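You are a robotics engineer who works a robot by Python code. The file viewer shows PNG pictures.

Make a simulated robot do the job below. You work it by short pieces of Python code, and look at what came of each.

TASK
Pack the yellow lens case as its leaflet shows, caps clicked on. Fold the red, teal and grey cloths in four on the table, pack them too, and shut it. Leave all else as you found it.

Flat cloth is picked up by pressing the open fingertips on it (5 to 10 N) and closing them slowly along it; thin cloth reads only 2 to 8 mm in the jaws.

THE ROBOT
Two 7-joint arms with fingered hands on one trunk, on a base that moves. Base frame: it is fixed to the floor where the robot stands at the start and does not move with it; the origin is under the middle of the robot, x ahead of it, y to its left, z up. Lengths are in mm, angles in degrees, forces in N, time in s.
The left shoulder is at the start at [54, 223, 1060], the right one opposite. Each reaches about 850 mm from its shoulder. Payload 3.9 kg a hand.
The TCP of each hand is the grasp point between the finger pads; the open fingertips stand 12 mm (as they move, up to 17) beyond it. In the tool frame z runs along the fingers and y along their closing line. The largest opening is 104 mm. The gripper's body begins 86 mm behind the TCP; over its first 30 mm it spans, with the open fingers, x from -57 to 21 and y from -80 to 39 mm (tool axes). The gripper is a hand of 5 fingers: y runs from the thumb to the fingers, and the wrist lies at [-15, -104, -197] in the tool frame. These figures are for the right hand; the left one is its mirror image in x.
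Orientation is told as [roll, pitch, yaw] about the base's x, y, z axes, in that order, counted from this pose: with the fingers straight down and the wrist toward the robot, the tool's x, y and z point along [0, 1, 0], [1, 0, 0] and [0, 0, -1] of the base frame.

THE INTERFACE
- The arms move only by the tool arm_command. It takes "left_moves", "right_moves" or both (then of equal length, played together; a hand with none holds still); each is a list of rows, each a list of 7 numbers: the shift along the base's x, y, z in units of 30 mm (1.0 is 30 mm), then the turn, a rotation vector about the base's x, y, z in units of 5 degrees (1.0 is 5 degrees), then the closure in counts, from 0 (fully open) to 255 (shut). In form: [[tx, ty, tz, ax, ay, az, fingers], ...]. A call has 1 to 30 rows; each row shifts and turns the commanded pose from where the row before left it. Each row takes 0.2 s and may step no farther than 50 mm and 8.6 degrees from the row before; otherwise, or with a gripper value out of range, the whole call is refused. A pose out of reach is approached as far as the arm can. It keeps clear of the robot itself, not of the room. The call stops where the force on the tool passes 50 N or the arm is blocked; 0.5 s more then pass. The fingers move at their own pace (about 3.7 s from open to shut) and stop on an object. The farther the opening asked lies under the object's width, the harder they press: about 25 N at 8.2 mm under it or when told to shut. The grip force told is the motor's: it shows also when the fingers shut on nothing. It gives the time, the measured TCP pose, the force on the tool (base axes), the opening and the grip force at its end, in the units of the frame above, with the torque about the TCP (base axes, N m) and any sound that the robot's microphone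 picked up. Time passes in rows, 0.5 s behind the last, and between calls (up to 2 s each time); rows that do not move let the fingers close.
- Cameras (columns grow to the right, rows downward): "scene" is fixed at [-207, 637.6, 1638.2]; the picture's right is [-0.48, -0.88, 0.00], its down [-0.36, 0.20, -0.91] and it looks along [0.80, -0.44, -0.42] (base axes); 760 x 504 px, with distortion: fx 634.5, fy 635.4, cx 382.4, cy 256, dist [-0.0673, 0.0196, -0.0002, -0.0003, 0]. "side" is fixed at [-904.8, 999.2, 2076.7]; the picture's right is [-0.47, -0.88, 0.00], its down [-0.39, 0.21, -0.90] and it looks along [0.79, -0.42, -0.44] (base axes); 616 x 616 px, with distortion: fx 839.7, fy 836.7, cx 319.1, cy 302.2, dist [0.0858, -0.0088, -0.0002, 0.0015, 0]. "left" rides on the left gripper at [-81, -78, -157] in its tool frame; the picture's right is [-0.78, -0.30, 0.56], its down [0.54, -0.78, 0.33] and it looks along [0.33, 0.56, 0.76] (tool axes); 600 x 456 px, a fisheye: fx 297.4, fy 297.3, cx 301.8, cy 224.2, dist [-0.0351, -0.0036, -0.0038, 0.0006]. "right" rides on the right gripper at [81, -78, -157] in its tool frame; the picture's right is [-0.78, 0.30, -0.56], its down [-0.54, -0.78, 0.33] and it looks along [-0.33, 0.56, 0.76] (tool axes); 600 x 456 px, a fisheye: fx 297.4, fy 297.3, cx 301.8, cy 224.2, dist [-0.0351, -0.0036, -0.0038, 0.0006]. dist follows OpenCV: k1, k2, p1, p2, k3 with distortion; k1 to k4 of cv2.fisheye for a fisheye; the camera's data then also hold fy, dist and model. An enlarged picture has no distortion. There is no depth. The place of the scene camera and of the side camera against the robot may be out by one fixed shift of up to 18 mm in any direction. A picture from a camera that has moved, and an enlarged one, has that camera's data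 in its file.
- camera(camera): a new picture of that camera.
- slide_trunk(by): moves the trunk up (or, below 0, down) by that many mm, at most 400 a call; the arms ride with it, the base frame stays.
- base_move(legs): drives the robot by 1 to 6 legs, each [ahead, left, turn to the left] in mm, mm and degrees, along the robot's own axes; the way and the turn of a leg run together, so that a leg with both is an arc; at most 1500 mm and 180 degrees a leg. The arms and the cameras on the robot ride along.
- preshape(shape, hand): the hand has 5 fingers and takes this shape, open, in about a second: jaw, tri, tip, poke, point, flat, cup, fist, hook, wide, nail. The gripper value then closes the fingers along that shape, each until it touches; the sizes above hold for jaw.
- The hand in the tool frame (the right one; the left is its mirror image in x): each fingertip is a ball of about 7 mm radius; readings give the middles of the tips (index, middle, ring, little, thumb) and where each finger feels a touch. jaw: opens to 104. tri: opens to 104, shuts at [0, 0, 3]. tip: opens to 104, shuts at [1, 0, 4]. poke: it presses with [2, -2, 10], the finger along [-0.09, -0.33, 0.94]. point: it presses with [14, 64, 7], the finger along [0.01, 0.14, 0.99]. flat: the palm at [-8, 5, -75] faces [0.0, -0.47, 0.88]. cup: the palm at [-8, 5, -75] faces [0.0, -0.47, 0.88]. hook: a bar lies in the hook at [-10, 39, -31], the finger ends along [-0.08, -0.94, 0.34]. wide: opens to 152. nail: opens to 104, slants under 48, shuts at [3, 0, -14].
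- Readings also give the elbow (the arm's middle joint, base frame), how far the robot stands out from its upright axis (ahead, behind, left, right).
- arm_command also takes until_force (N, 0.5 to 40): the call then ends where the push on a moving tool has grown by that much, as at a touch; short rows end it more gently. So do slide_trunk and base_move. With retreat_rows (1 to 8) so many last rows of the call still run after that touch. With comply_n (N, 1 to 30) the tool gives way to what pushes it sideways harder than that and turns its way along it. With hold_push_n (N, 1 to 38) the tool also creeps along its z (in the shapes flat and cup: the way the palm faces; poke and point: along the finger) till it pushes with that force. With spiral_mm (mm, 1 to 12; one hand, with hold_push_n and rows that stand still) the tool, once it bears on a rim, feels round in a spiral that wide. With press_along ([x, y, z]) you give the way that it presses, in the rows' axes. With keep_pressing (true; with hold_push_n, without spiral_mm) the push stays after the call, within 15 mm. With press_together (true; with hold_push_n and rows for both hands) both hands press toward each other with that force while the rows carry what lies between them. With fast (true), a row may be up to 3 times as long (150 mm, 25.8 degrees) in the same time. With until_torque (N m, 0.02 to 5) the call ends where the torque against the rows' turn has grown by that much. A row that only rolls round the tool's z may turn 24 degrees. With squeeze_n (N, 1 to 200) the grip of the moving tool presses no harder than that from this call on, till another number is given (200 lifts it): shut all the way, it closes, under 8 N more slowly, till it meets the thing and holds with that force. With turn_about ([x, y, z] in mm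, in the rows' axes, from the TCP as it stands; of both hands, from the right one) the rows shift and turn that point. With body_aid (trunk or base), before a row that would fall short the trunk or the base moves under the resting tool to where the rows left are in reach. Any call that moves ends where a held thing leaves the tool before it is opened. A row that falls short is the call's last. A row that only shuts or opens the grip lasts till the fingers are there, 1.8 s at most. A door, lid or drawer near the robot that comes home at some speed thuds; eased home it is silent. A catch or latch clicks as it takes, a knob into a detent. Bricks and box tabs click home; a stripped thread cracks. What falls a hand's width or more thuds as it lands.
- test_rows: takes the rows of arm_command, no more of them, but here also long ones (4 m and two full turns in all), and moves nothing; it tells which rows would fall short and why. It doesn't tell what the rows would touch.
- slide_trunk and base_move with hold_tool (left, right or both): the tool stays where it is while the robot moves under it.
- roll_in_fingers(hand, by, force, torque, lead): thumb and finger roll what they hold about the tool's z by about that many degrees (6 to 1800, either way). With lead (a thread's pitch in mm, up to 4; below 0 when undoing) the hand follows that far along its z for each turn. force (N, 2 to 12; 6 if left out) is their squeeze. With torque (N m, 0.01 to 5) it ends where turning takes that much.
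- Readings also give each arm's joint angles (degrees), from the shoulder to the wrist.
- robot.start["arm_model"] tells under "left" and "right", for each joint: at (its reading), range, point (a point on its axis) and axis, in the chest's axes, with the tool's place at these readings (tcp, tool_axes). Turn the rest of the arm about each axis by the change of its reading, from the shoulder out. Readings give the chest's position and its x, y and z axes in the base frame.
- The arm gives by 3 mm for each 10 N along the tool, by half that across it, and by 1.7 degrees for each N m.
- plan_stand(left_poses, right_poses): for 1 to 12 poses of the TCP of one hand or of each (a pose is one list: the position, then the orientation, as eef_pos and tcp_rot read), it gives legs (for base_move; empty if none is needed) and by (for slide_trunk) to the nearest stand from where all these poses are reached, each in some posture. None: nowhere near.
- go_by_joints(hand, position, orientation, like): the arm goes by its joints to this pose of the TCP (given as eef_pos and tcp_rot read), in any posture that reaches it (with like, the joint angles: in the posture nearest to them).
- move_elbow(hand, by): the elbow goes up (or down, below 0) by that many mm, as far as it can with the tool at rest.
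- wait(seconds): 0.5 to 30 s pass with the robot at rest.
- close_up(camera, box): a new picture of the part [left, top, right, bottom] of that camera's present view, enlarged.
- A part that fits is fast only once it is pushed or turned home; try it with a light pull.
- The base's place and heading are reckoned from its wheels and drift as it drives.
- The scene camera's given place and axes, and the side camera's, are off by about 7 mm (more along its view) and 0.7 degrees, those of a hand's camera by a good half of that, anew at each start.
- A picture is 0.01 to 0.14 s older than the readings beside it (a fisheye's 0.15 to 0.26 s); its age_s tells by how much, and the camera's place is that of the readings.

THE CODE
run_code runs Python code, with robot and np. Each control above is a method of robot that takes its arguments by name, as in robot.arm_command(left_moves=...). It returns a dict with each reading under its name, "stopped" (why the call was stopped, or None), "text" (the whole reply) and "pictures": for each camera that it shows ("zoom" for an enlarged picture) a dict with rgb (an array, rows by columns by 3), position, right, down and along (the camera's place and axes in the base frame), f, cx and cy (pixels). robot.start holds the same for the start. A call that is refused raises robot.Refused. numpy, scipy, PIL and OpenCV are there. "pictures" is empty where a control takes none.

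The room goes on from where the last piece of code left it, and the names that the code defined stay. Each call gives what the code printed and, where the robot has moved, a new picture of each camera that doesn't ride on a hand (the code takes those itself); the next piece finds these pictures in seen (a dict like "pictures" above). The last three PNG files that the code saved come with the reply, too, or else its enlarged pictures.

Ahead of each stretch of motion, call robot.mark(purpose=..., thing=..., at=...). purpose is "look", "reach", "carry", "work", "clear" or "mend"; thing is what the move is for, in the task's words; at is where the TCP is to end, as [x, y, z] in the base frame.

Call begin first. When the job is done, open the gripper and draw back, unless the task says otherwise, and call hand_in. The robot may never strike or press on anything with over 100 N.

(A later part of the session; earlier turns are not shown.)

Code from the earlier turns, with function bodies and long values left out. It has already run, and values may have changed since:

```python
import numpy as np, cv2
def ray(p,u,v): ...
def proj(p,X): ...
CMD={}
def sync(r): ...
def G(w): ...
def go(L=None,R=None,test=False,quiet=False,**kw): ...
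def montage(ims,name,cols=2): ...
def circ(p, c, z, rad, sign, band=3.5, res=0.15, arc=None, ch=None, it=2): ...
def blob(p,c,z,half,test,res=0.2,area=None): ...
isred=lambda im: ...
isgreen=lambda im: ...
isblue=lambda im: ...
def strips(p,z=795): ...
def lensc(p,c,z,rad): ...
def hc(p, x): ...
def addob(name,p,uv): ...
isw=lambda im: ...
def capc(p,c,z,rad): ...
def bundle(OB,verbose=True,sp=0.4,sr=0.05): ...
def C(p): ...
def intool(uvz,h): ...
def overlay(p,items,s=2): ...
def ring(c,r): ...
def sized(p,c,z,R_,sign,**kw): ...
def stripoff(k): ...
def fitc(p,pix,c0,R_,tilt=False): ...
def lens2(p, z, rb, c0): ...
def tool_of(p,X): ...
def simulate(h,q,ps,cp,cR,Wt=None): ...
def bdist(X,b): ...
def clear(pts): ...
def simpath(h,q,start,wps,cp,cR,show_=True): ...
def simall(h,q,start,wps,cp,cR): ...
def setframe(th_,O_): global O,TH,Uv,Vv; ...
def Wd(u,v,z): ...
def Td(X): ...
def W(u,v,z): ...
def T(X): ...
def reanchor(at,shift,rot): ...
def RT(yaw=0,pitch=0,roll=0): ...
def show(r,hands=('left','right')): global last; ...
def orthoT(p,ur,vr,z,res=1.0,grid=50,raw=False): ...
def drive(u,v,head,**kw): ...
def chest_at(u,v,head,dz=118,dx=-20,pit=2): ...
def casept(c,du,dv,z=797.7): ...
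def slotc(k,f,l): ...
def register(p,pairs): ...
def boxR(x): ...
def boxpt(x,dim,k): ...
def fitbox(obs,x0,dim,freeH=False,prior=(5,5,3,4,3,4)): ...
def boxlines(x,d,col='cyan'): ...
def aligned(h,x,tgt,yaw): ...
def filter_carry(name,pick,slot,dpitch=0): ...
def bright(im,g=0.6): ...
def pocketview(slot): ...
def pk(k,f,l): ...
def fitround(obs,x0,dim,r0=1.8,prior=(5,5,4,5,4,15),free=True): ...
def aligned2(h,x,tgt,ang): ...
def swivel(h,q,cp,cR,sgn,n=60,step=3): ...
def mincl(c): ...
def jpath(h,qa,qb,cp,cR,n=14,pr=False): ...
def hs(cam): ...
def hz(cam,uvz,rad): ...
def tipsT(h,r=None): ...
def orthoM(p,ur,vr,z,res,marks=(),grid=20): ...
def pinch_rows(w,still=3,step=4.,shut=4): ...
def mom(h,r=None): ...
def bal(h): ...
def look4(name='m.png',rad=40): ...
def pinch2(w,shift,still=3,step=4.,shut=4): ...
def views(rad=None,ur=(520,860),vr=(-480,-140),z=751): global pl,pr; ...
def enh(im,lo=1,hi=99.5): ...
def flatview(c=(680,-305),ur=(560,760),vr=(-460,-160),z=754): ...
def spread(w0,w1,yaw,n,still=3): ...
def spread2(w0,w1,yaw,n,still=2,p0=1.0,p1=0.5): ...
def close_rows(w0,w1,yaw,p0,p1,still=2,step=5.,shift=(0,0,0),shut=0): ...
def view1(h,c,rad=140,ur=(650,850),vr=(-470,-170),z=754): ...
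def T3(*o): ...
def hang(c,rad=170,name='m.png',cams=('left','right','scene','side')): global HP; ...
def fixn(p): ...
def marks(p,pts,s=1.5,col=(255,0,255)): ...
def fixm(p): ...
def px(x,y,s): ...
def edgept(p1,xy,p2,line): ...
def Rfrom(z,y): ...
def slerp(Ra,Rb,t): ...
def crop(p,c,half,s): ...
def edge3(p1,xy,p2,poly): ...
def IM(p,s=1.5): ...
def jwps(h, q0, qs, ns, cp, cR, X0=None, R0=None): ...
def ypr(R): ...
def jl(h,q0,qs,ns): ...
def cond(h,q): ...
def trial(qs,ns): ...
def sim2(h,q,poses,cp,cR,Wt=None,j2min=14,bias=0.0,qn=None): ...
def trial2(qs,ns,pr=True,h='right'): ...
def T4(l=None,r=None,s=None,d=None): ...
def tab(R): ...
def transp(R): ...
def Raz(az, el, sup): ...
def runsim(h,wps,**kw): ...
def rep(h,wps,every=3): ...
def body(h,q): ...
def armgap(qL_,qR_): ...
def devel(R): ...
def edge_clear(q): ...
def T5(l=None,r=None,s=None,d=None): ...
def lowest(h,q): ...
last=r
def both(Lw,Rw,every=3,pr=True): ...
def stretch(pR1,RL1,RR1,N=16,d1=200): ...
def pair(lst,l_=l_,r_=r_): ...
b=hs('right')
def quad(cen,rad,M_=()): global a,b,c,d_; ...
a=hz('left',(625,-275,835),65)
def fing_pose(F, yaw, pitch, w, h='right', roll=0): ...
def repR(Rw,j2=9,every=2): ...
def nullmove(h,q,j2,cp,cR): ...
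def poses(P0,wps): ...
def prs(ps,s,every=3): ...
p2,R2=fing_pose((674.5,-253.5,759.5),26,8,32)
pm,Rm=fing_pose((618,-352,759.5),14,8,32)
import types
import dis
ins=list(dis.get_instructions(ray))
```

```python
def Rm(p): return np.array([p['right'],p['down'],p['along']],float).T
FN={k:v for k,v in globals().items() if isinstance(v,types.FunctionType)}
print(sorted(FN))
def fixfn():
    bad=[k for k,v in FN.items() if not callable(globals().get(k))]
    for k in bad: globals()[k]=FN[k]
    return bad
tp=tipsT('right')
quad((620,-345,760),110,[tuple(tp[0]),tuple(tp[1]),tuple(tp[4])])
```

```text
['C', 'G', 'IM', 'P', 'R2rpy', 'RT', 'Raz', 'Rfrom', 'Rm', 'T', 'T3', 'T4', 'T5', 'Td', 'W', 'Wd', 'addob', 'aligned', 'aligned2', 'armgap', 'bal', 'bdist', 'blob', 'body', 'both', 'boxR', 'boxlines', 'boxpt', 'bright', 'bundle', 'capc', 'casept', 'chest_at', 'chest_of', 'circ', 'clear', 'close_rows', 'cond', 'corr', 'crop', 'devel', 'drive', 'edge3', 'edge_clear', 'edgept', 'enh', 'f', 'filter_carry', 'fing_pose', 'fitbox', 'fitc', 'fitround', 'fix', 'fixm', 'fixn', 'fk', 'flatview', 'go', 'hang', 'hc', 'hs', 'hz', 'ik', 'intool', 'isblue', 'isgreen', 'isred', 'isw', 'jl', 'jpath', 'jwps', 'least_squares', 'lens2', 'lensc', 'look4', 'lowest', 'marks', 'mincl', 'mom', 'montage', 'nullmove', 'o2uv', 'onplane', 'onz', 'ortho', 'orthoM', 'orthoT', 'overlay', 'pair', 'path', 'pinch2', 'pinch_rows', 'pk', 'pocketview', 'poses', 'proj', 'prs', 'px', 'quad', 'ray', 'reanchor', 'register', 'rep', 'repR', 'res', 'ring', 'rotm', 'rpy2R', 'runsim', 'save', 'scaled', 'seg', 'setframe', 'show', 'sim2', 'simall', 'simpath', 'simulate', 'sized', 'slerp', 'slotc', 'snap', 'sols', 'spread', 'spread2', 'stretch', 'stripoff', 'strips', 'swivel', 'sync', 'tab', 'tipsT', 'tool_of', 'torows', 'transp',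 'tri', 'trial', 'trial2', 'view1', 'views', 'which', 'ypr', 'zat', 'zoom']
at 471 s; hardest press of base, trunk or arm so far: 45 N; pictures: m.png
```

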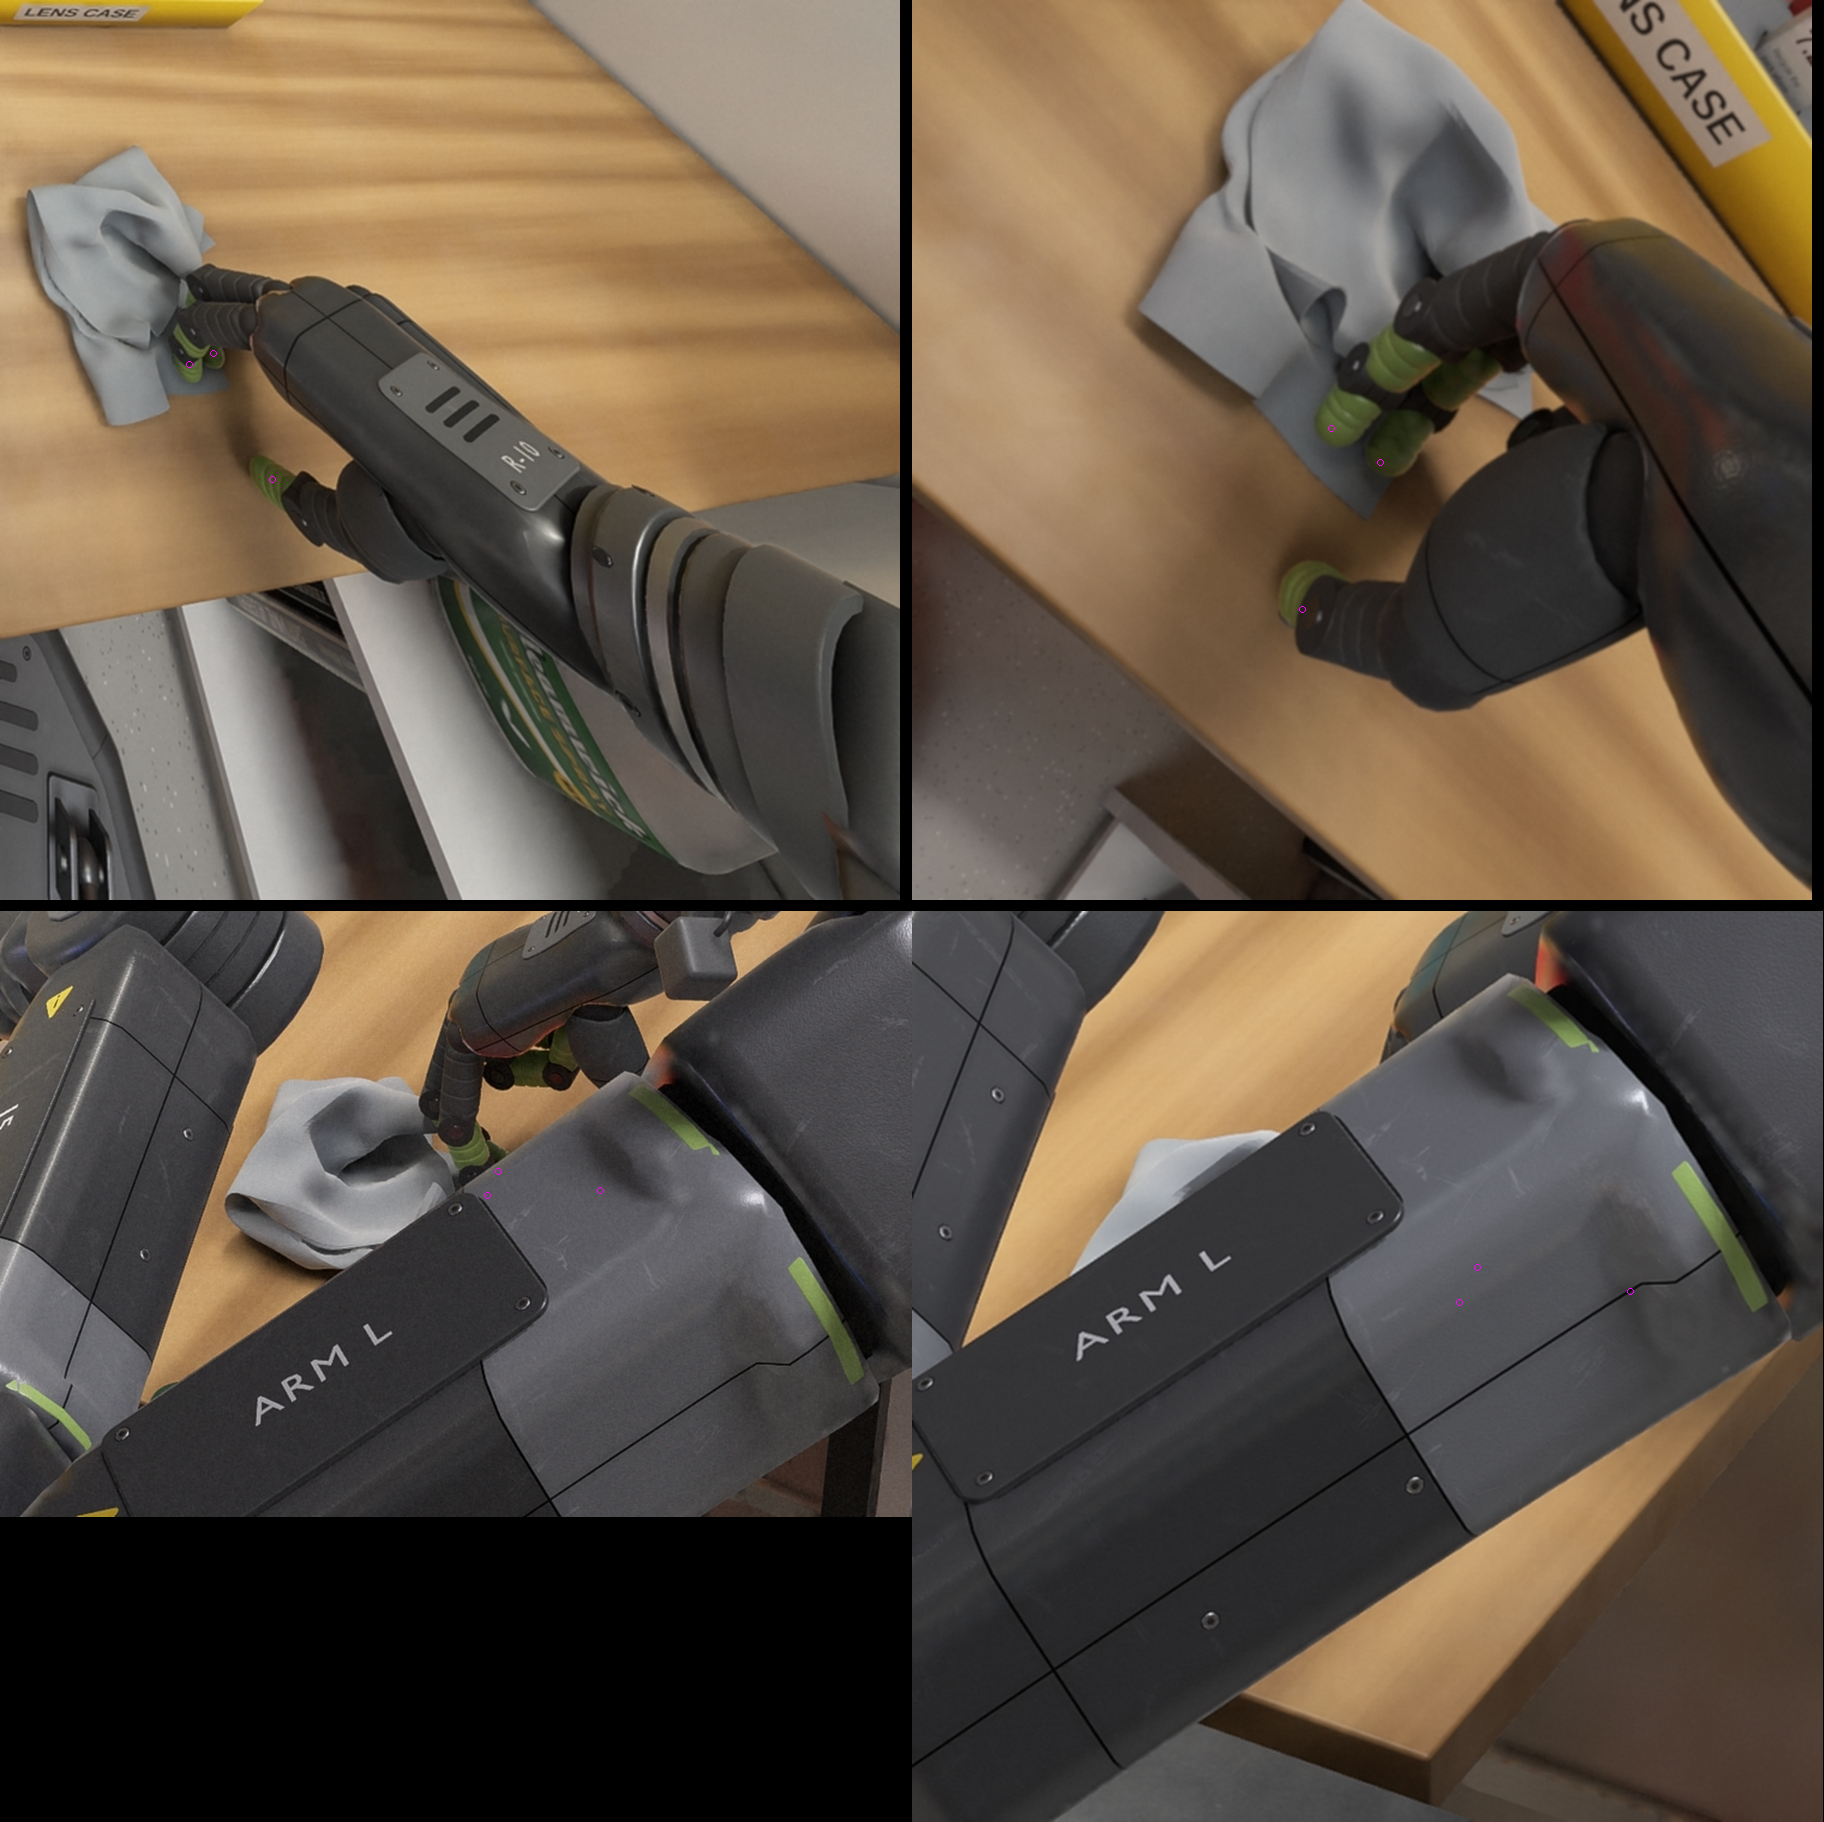

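```python
quad((615,-345,756),50,[tuple(tp[0]),tuple(tp[1]),tuple(tp[4])])
montage([orthoM(b,(560,680),(-400,-280),752,0.15,[tp[0],tp[1],tp[4]],10),orthoM(a,(560,680),(-400,-280),752,0.15,[tp[0],tp[1],tp[4]],10)],'o.png')
```

```text
at 471 s; hardest press of base, trunk or arm so far: 45 N; pictures: m.png, o.png
```

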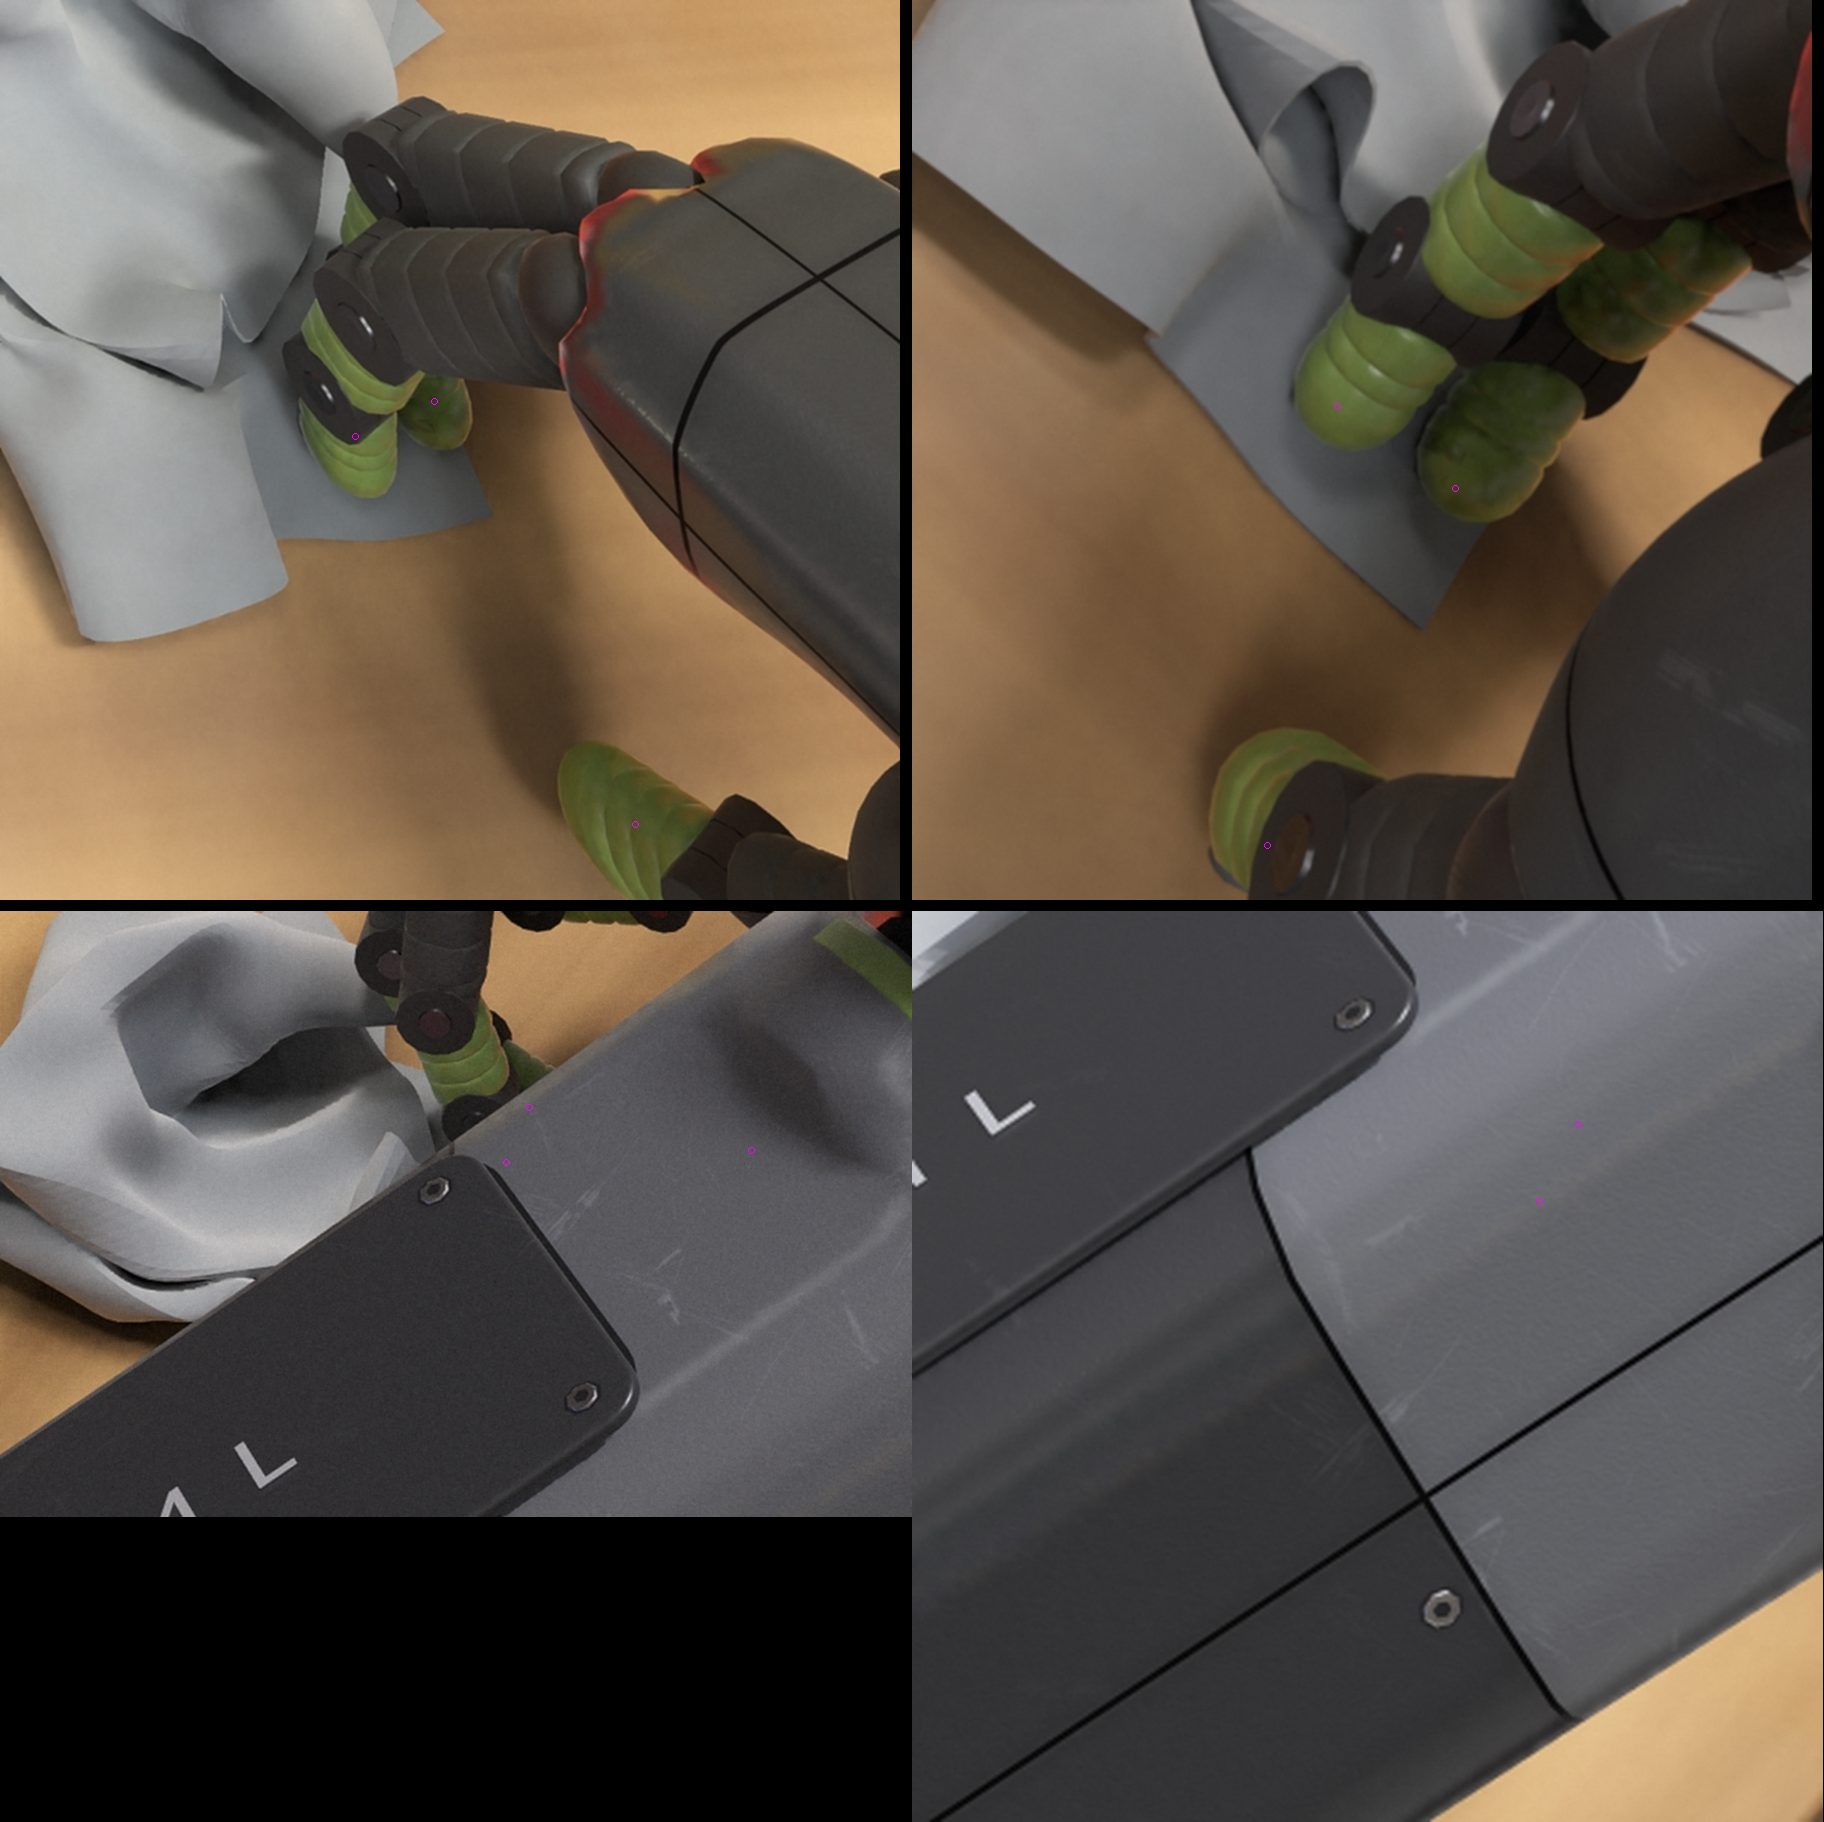

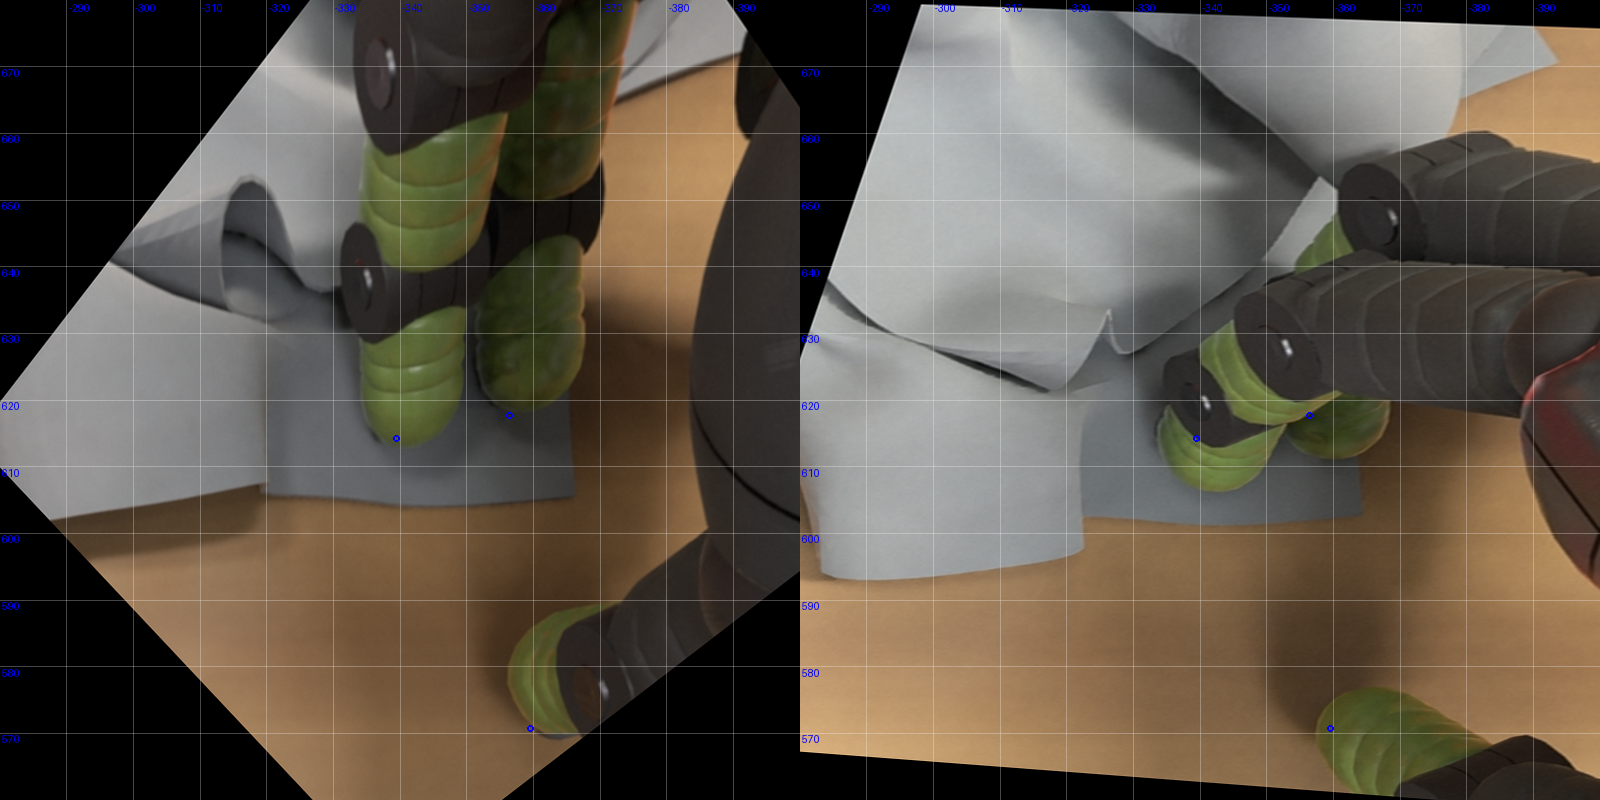

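```python
pA,RA=fing_pose((622,-348,764),11,8,32); pB,RB=fing_pose((629,-348,760.5),8,8,32)
r=go(R=[dict(p=pA,R=RA,n=1),dict(p=pB,R=RB,n=1)],quiet=True)
r=robot.move_elbow(hand='right',by=-32); last=r; sync(r); show(r,('right',))
print(tipsT('right')[[0,1,4]].round(1))
quad((620,-345,756),55,[tuple(x) for x in tipsT('right')[[0,1,4]]])
pC,RC=fing_pose((541,-400,760.5),4,8,32); pD,RD=fing_pose((539,-400,760),4,-50,32)
repR([dict(p=pC,R=RC),dict(p=pD,R=RD)])
```

```text
t 473.1 stopped: 
R UVz [ 605.8 -348.9  765.8] ypr [ 8.1  8.5 -0.1] F [0.2 0.2 2.9] w 32.5 gf 0.1 elb [ 272. -482.  869.] q [ 15.   9. -33. 109.   9. -87.  14.]
  > hardest press of base, trunk or arm so far: 45 N
  > stops so far: 1
[[ 626.7 -338.5  758.2]
 [ 628.8 -355.   758.7]
 [ 581.8 -353.   766.6]]
1 [ 548 -382  767] q [  6  16 -30 121  10 -87  15] elb [ 211 -506  866] shelf 69 err 0.00 gap 246
3 [ 519 -399  765] q [ -5  22 -26 128   7 -76  17] elb [ 147 -522  874] shelf 53 err 0.00 gap 288
5 [ 520 -399  759] q [-16  24 -25 128  -2 -52  19] elb [  87 -519  888] shelf 56 err 0.00 gap 317
7 [ 520 -399  753] q [-26  22 -20 123 -12 -26  22] elb [  41 -493  901] shelf 82 err 0.00 gap 326
9 [ 521 -399  748] q [-32  14 -14 114 -18   2  21] elb [  20 -444  904] shelf 131 err 0.00 gap 326
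10 [ 521 -399  745] q [-32   9 -11 108 -19  15  19] elb [  22 -422  902] shelf 153 err 0.00 gap 326
at 473 s; hardest press of base, trunk or arm so far: 45 N; pictures: scene, side, m.png
```

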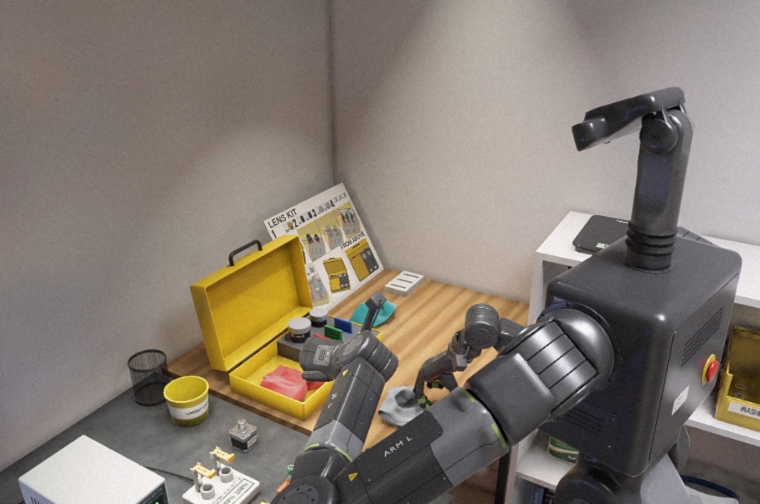

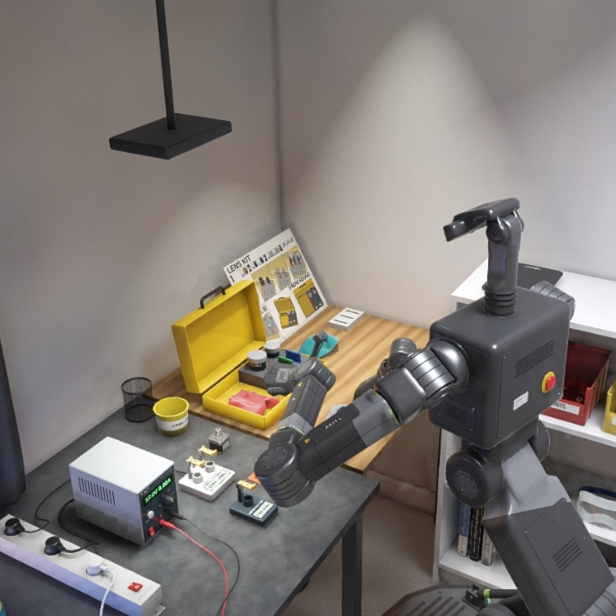

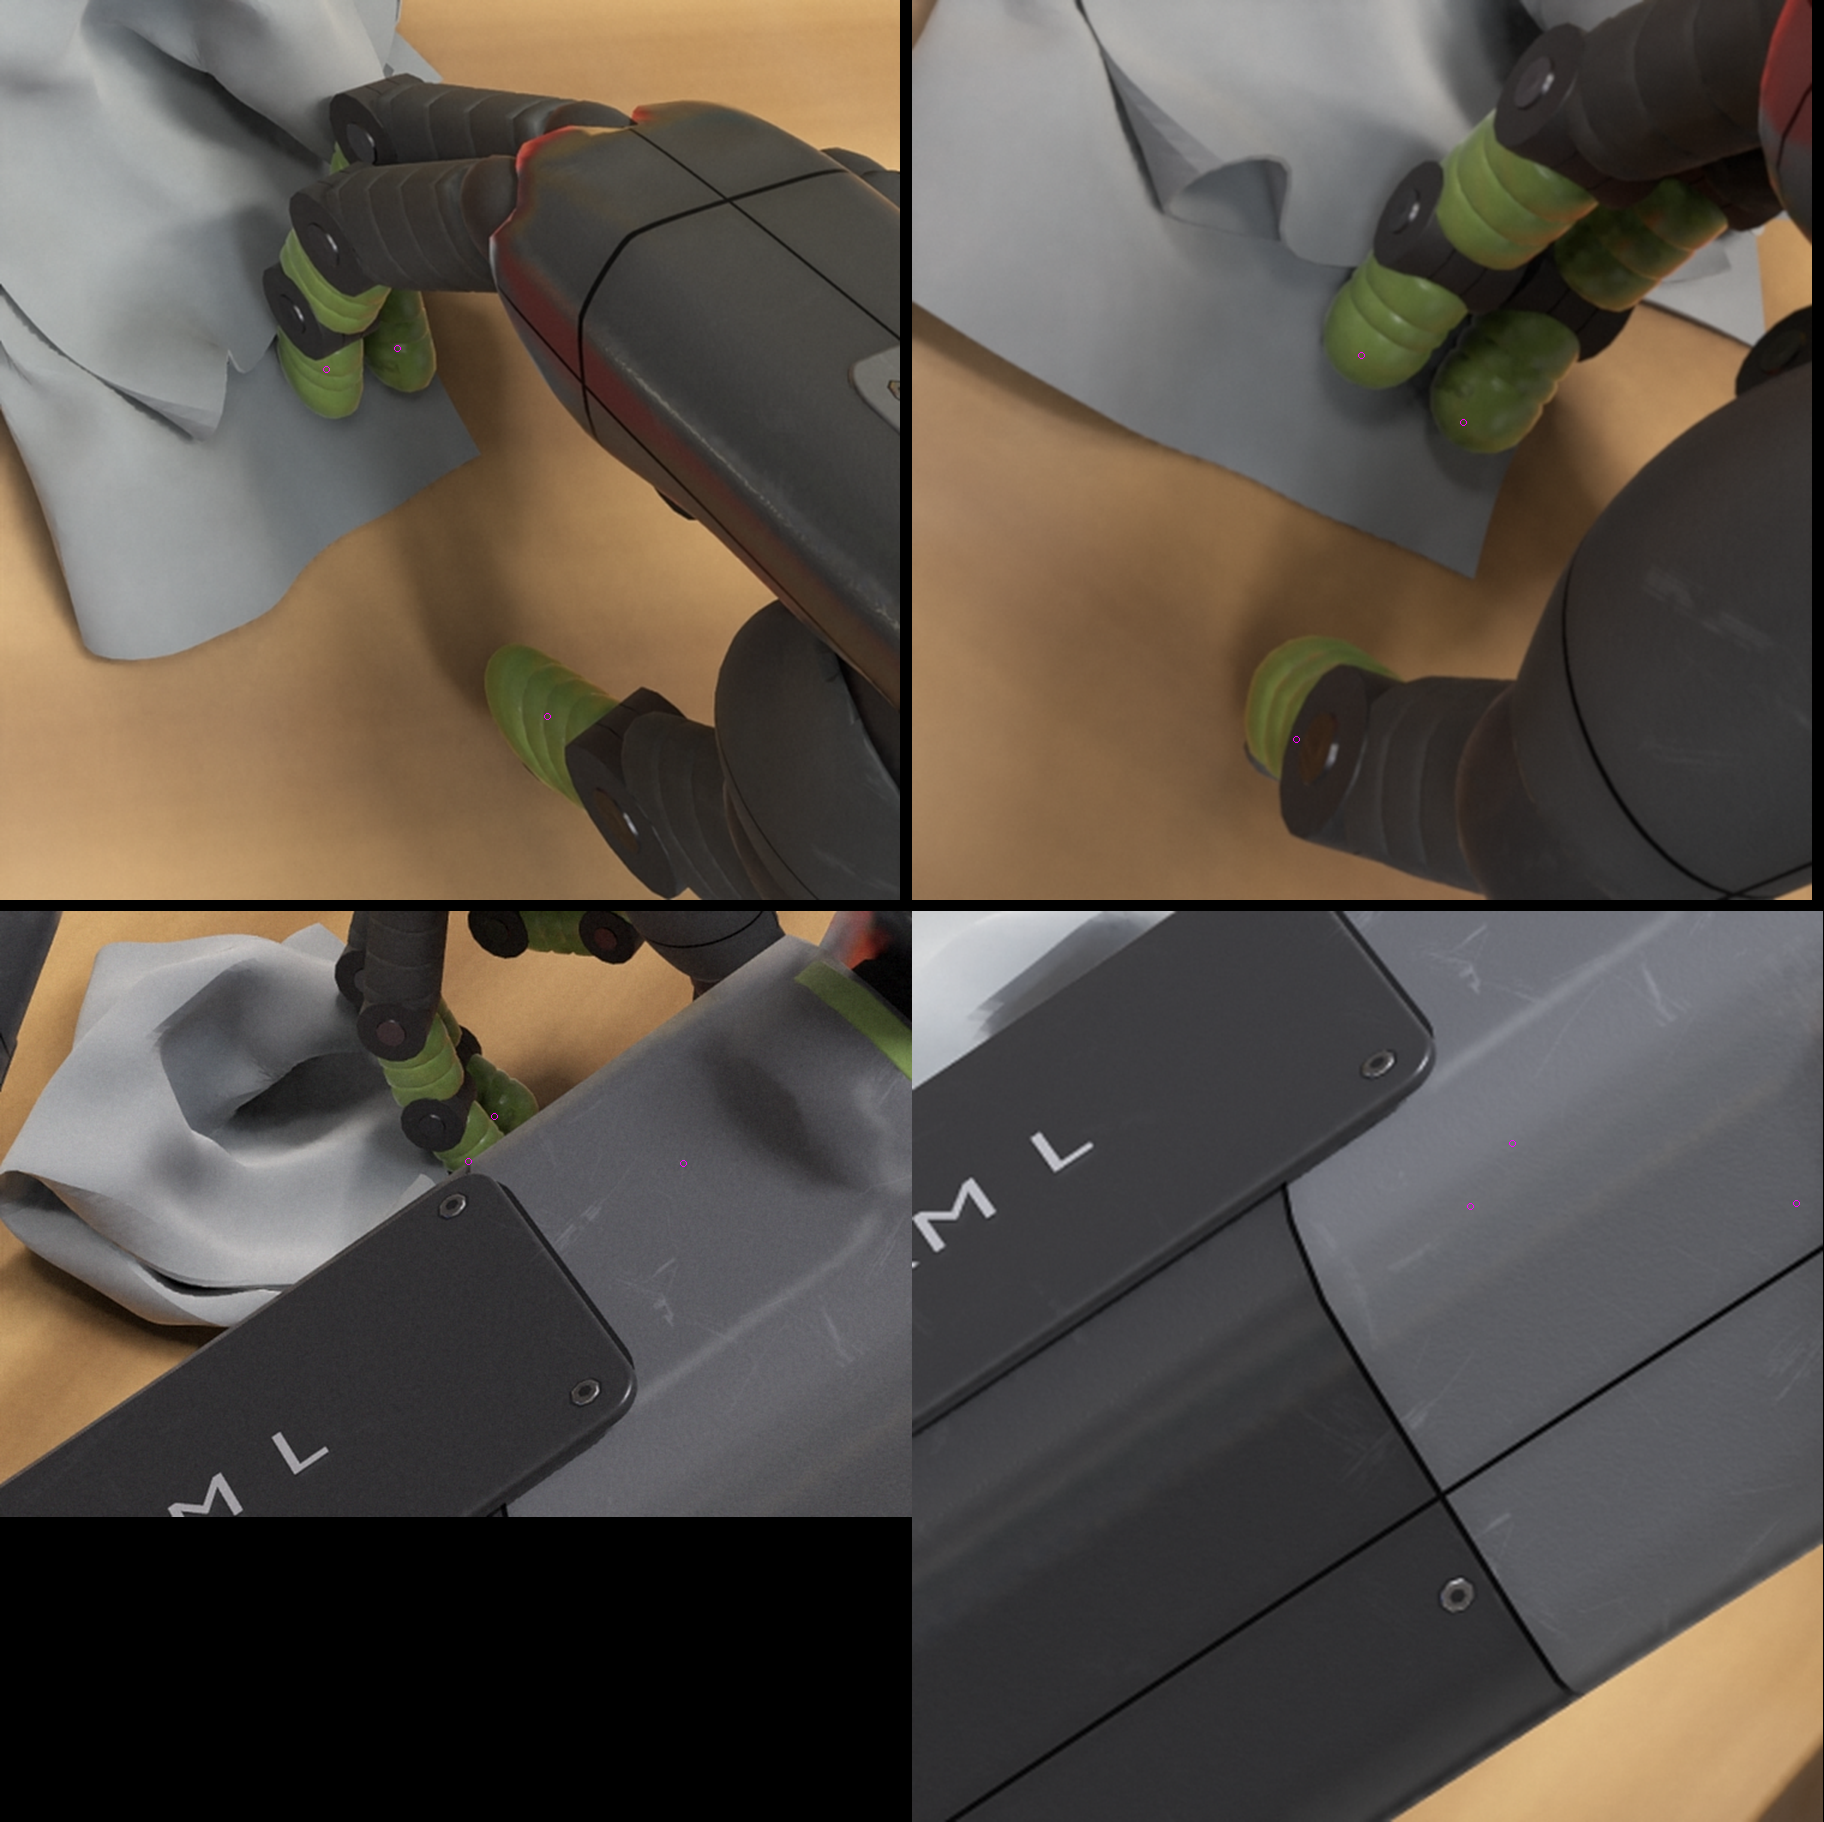

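```python
z0=T(CMD['right']['p'])[2]
pC,RC=fing_pose((543,-398,758.5),5,8,32)
r=go(R=[dict(n=1),dict(p=(pC[0],pC[1],z0),R=RC,n=7)],hold_push_n=6,press_along=[0,0,-1])
tp=tipsT('right'); print(tp[[0,1,4]].round(1))
quad((540,-398,756),60,[tuple(x) for x in tp[[0,1,4]]])
orthoM(b,(480,600),(-460,-340),751,0.15,[tp[0],tp[1],tp[4]],10).save('o.png')
```

```text
t 475.2 stopped: 
R UVz [ 520.9 -397.5  765.1] ypr [ 4.8  7.7 -0.1] F [0.7 1.3 5.2] w 32.2 gf 0.1 elb [ 179. -521.  870.] q [  1.  20. -27. 126.  10. -86.  16.]
  > hardest press of base, trunk or arm so far: 45 N
  > stops so far: 1
[[ 541.1 -386.5  758.6]
 [ 543.6 -404.8  758.3]
 [ 496.7 -400.1  765.6]]
at 475 s; hardest press of base, trunk or arm so far: 45 N; pictures: scene, side, m.png, o.png
```

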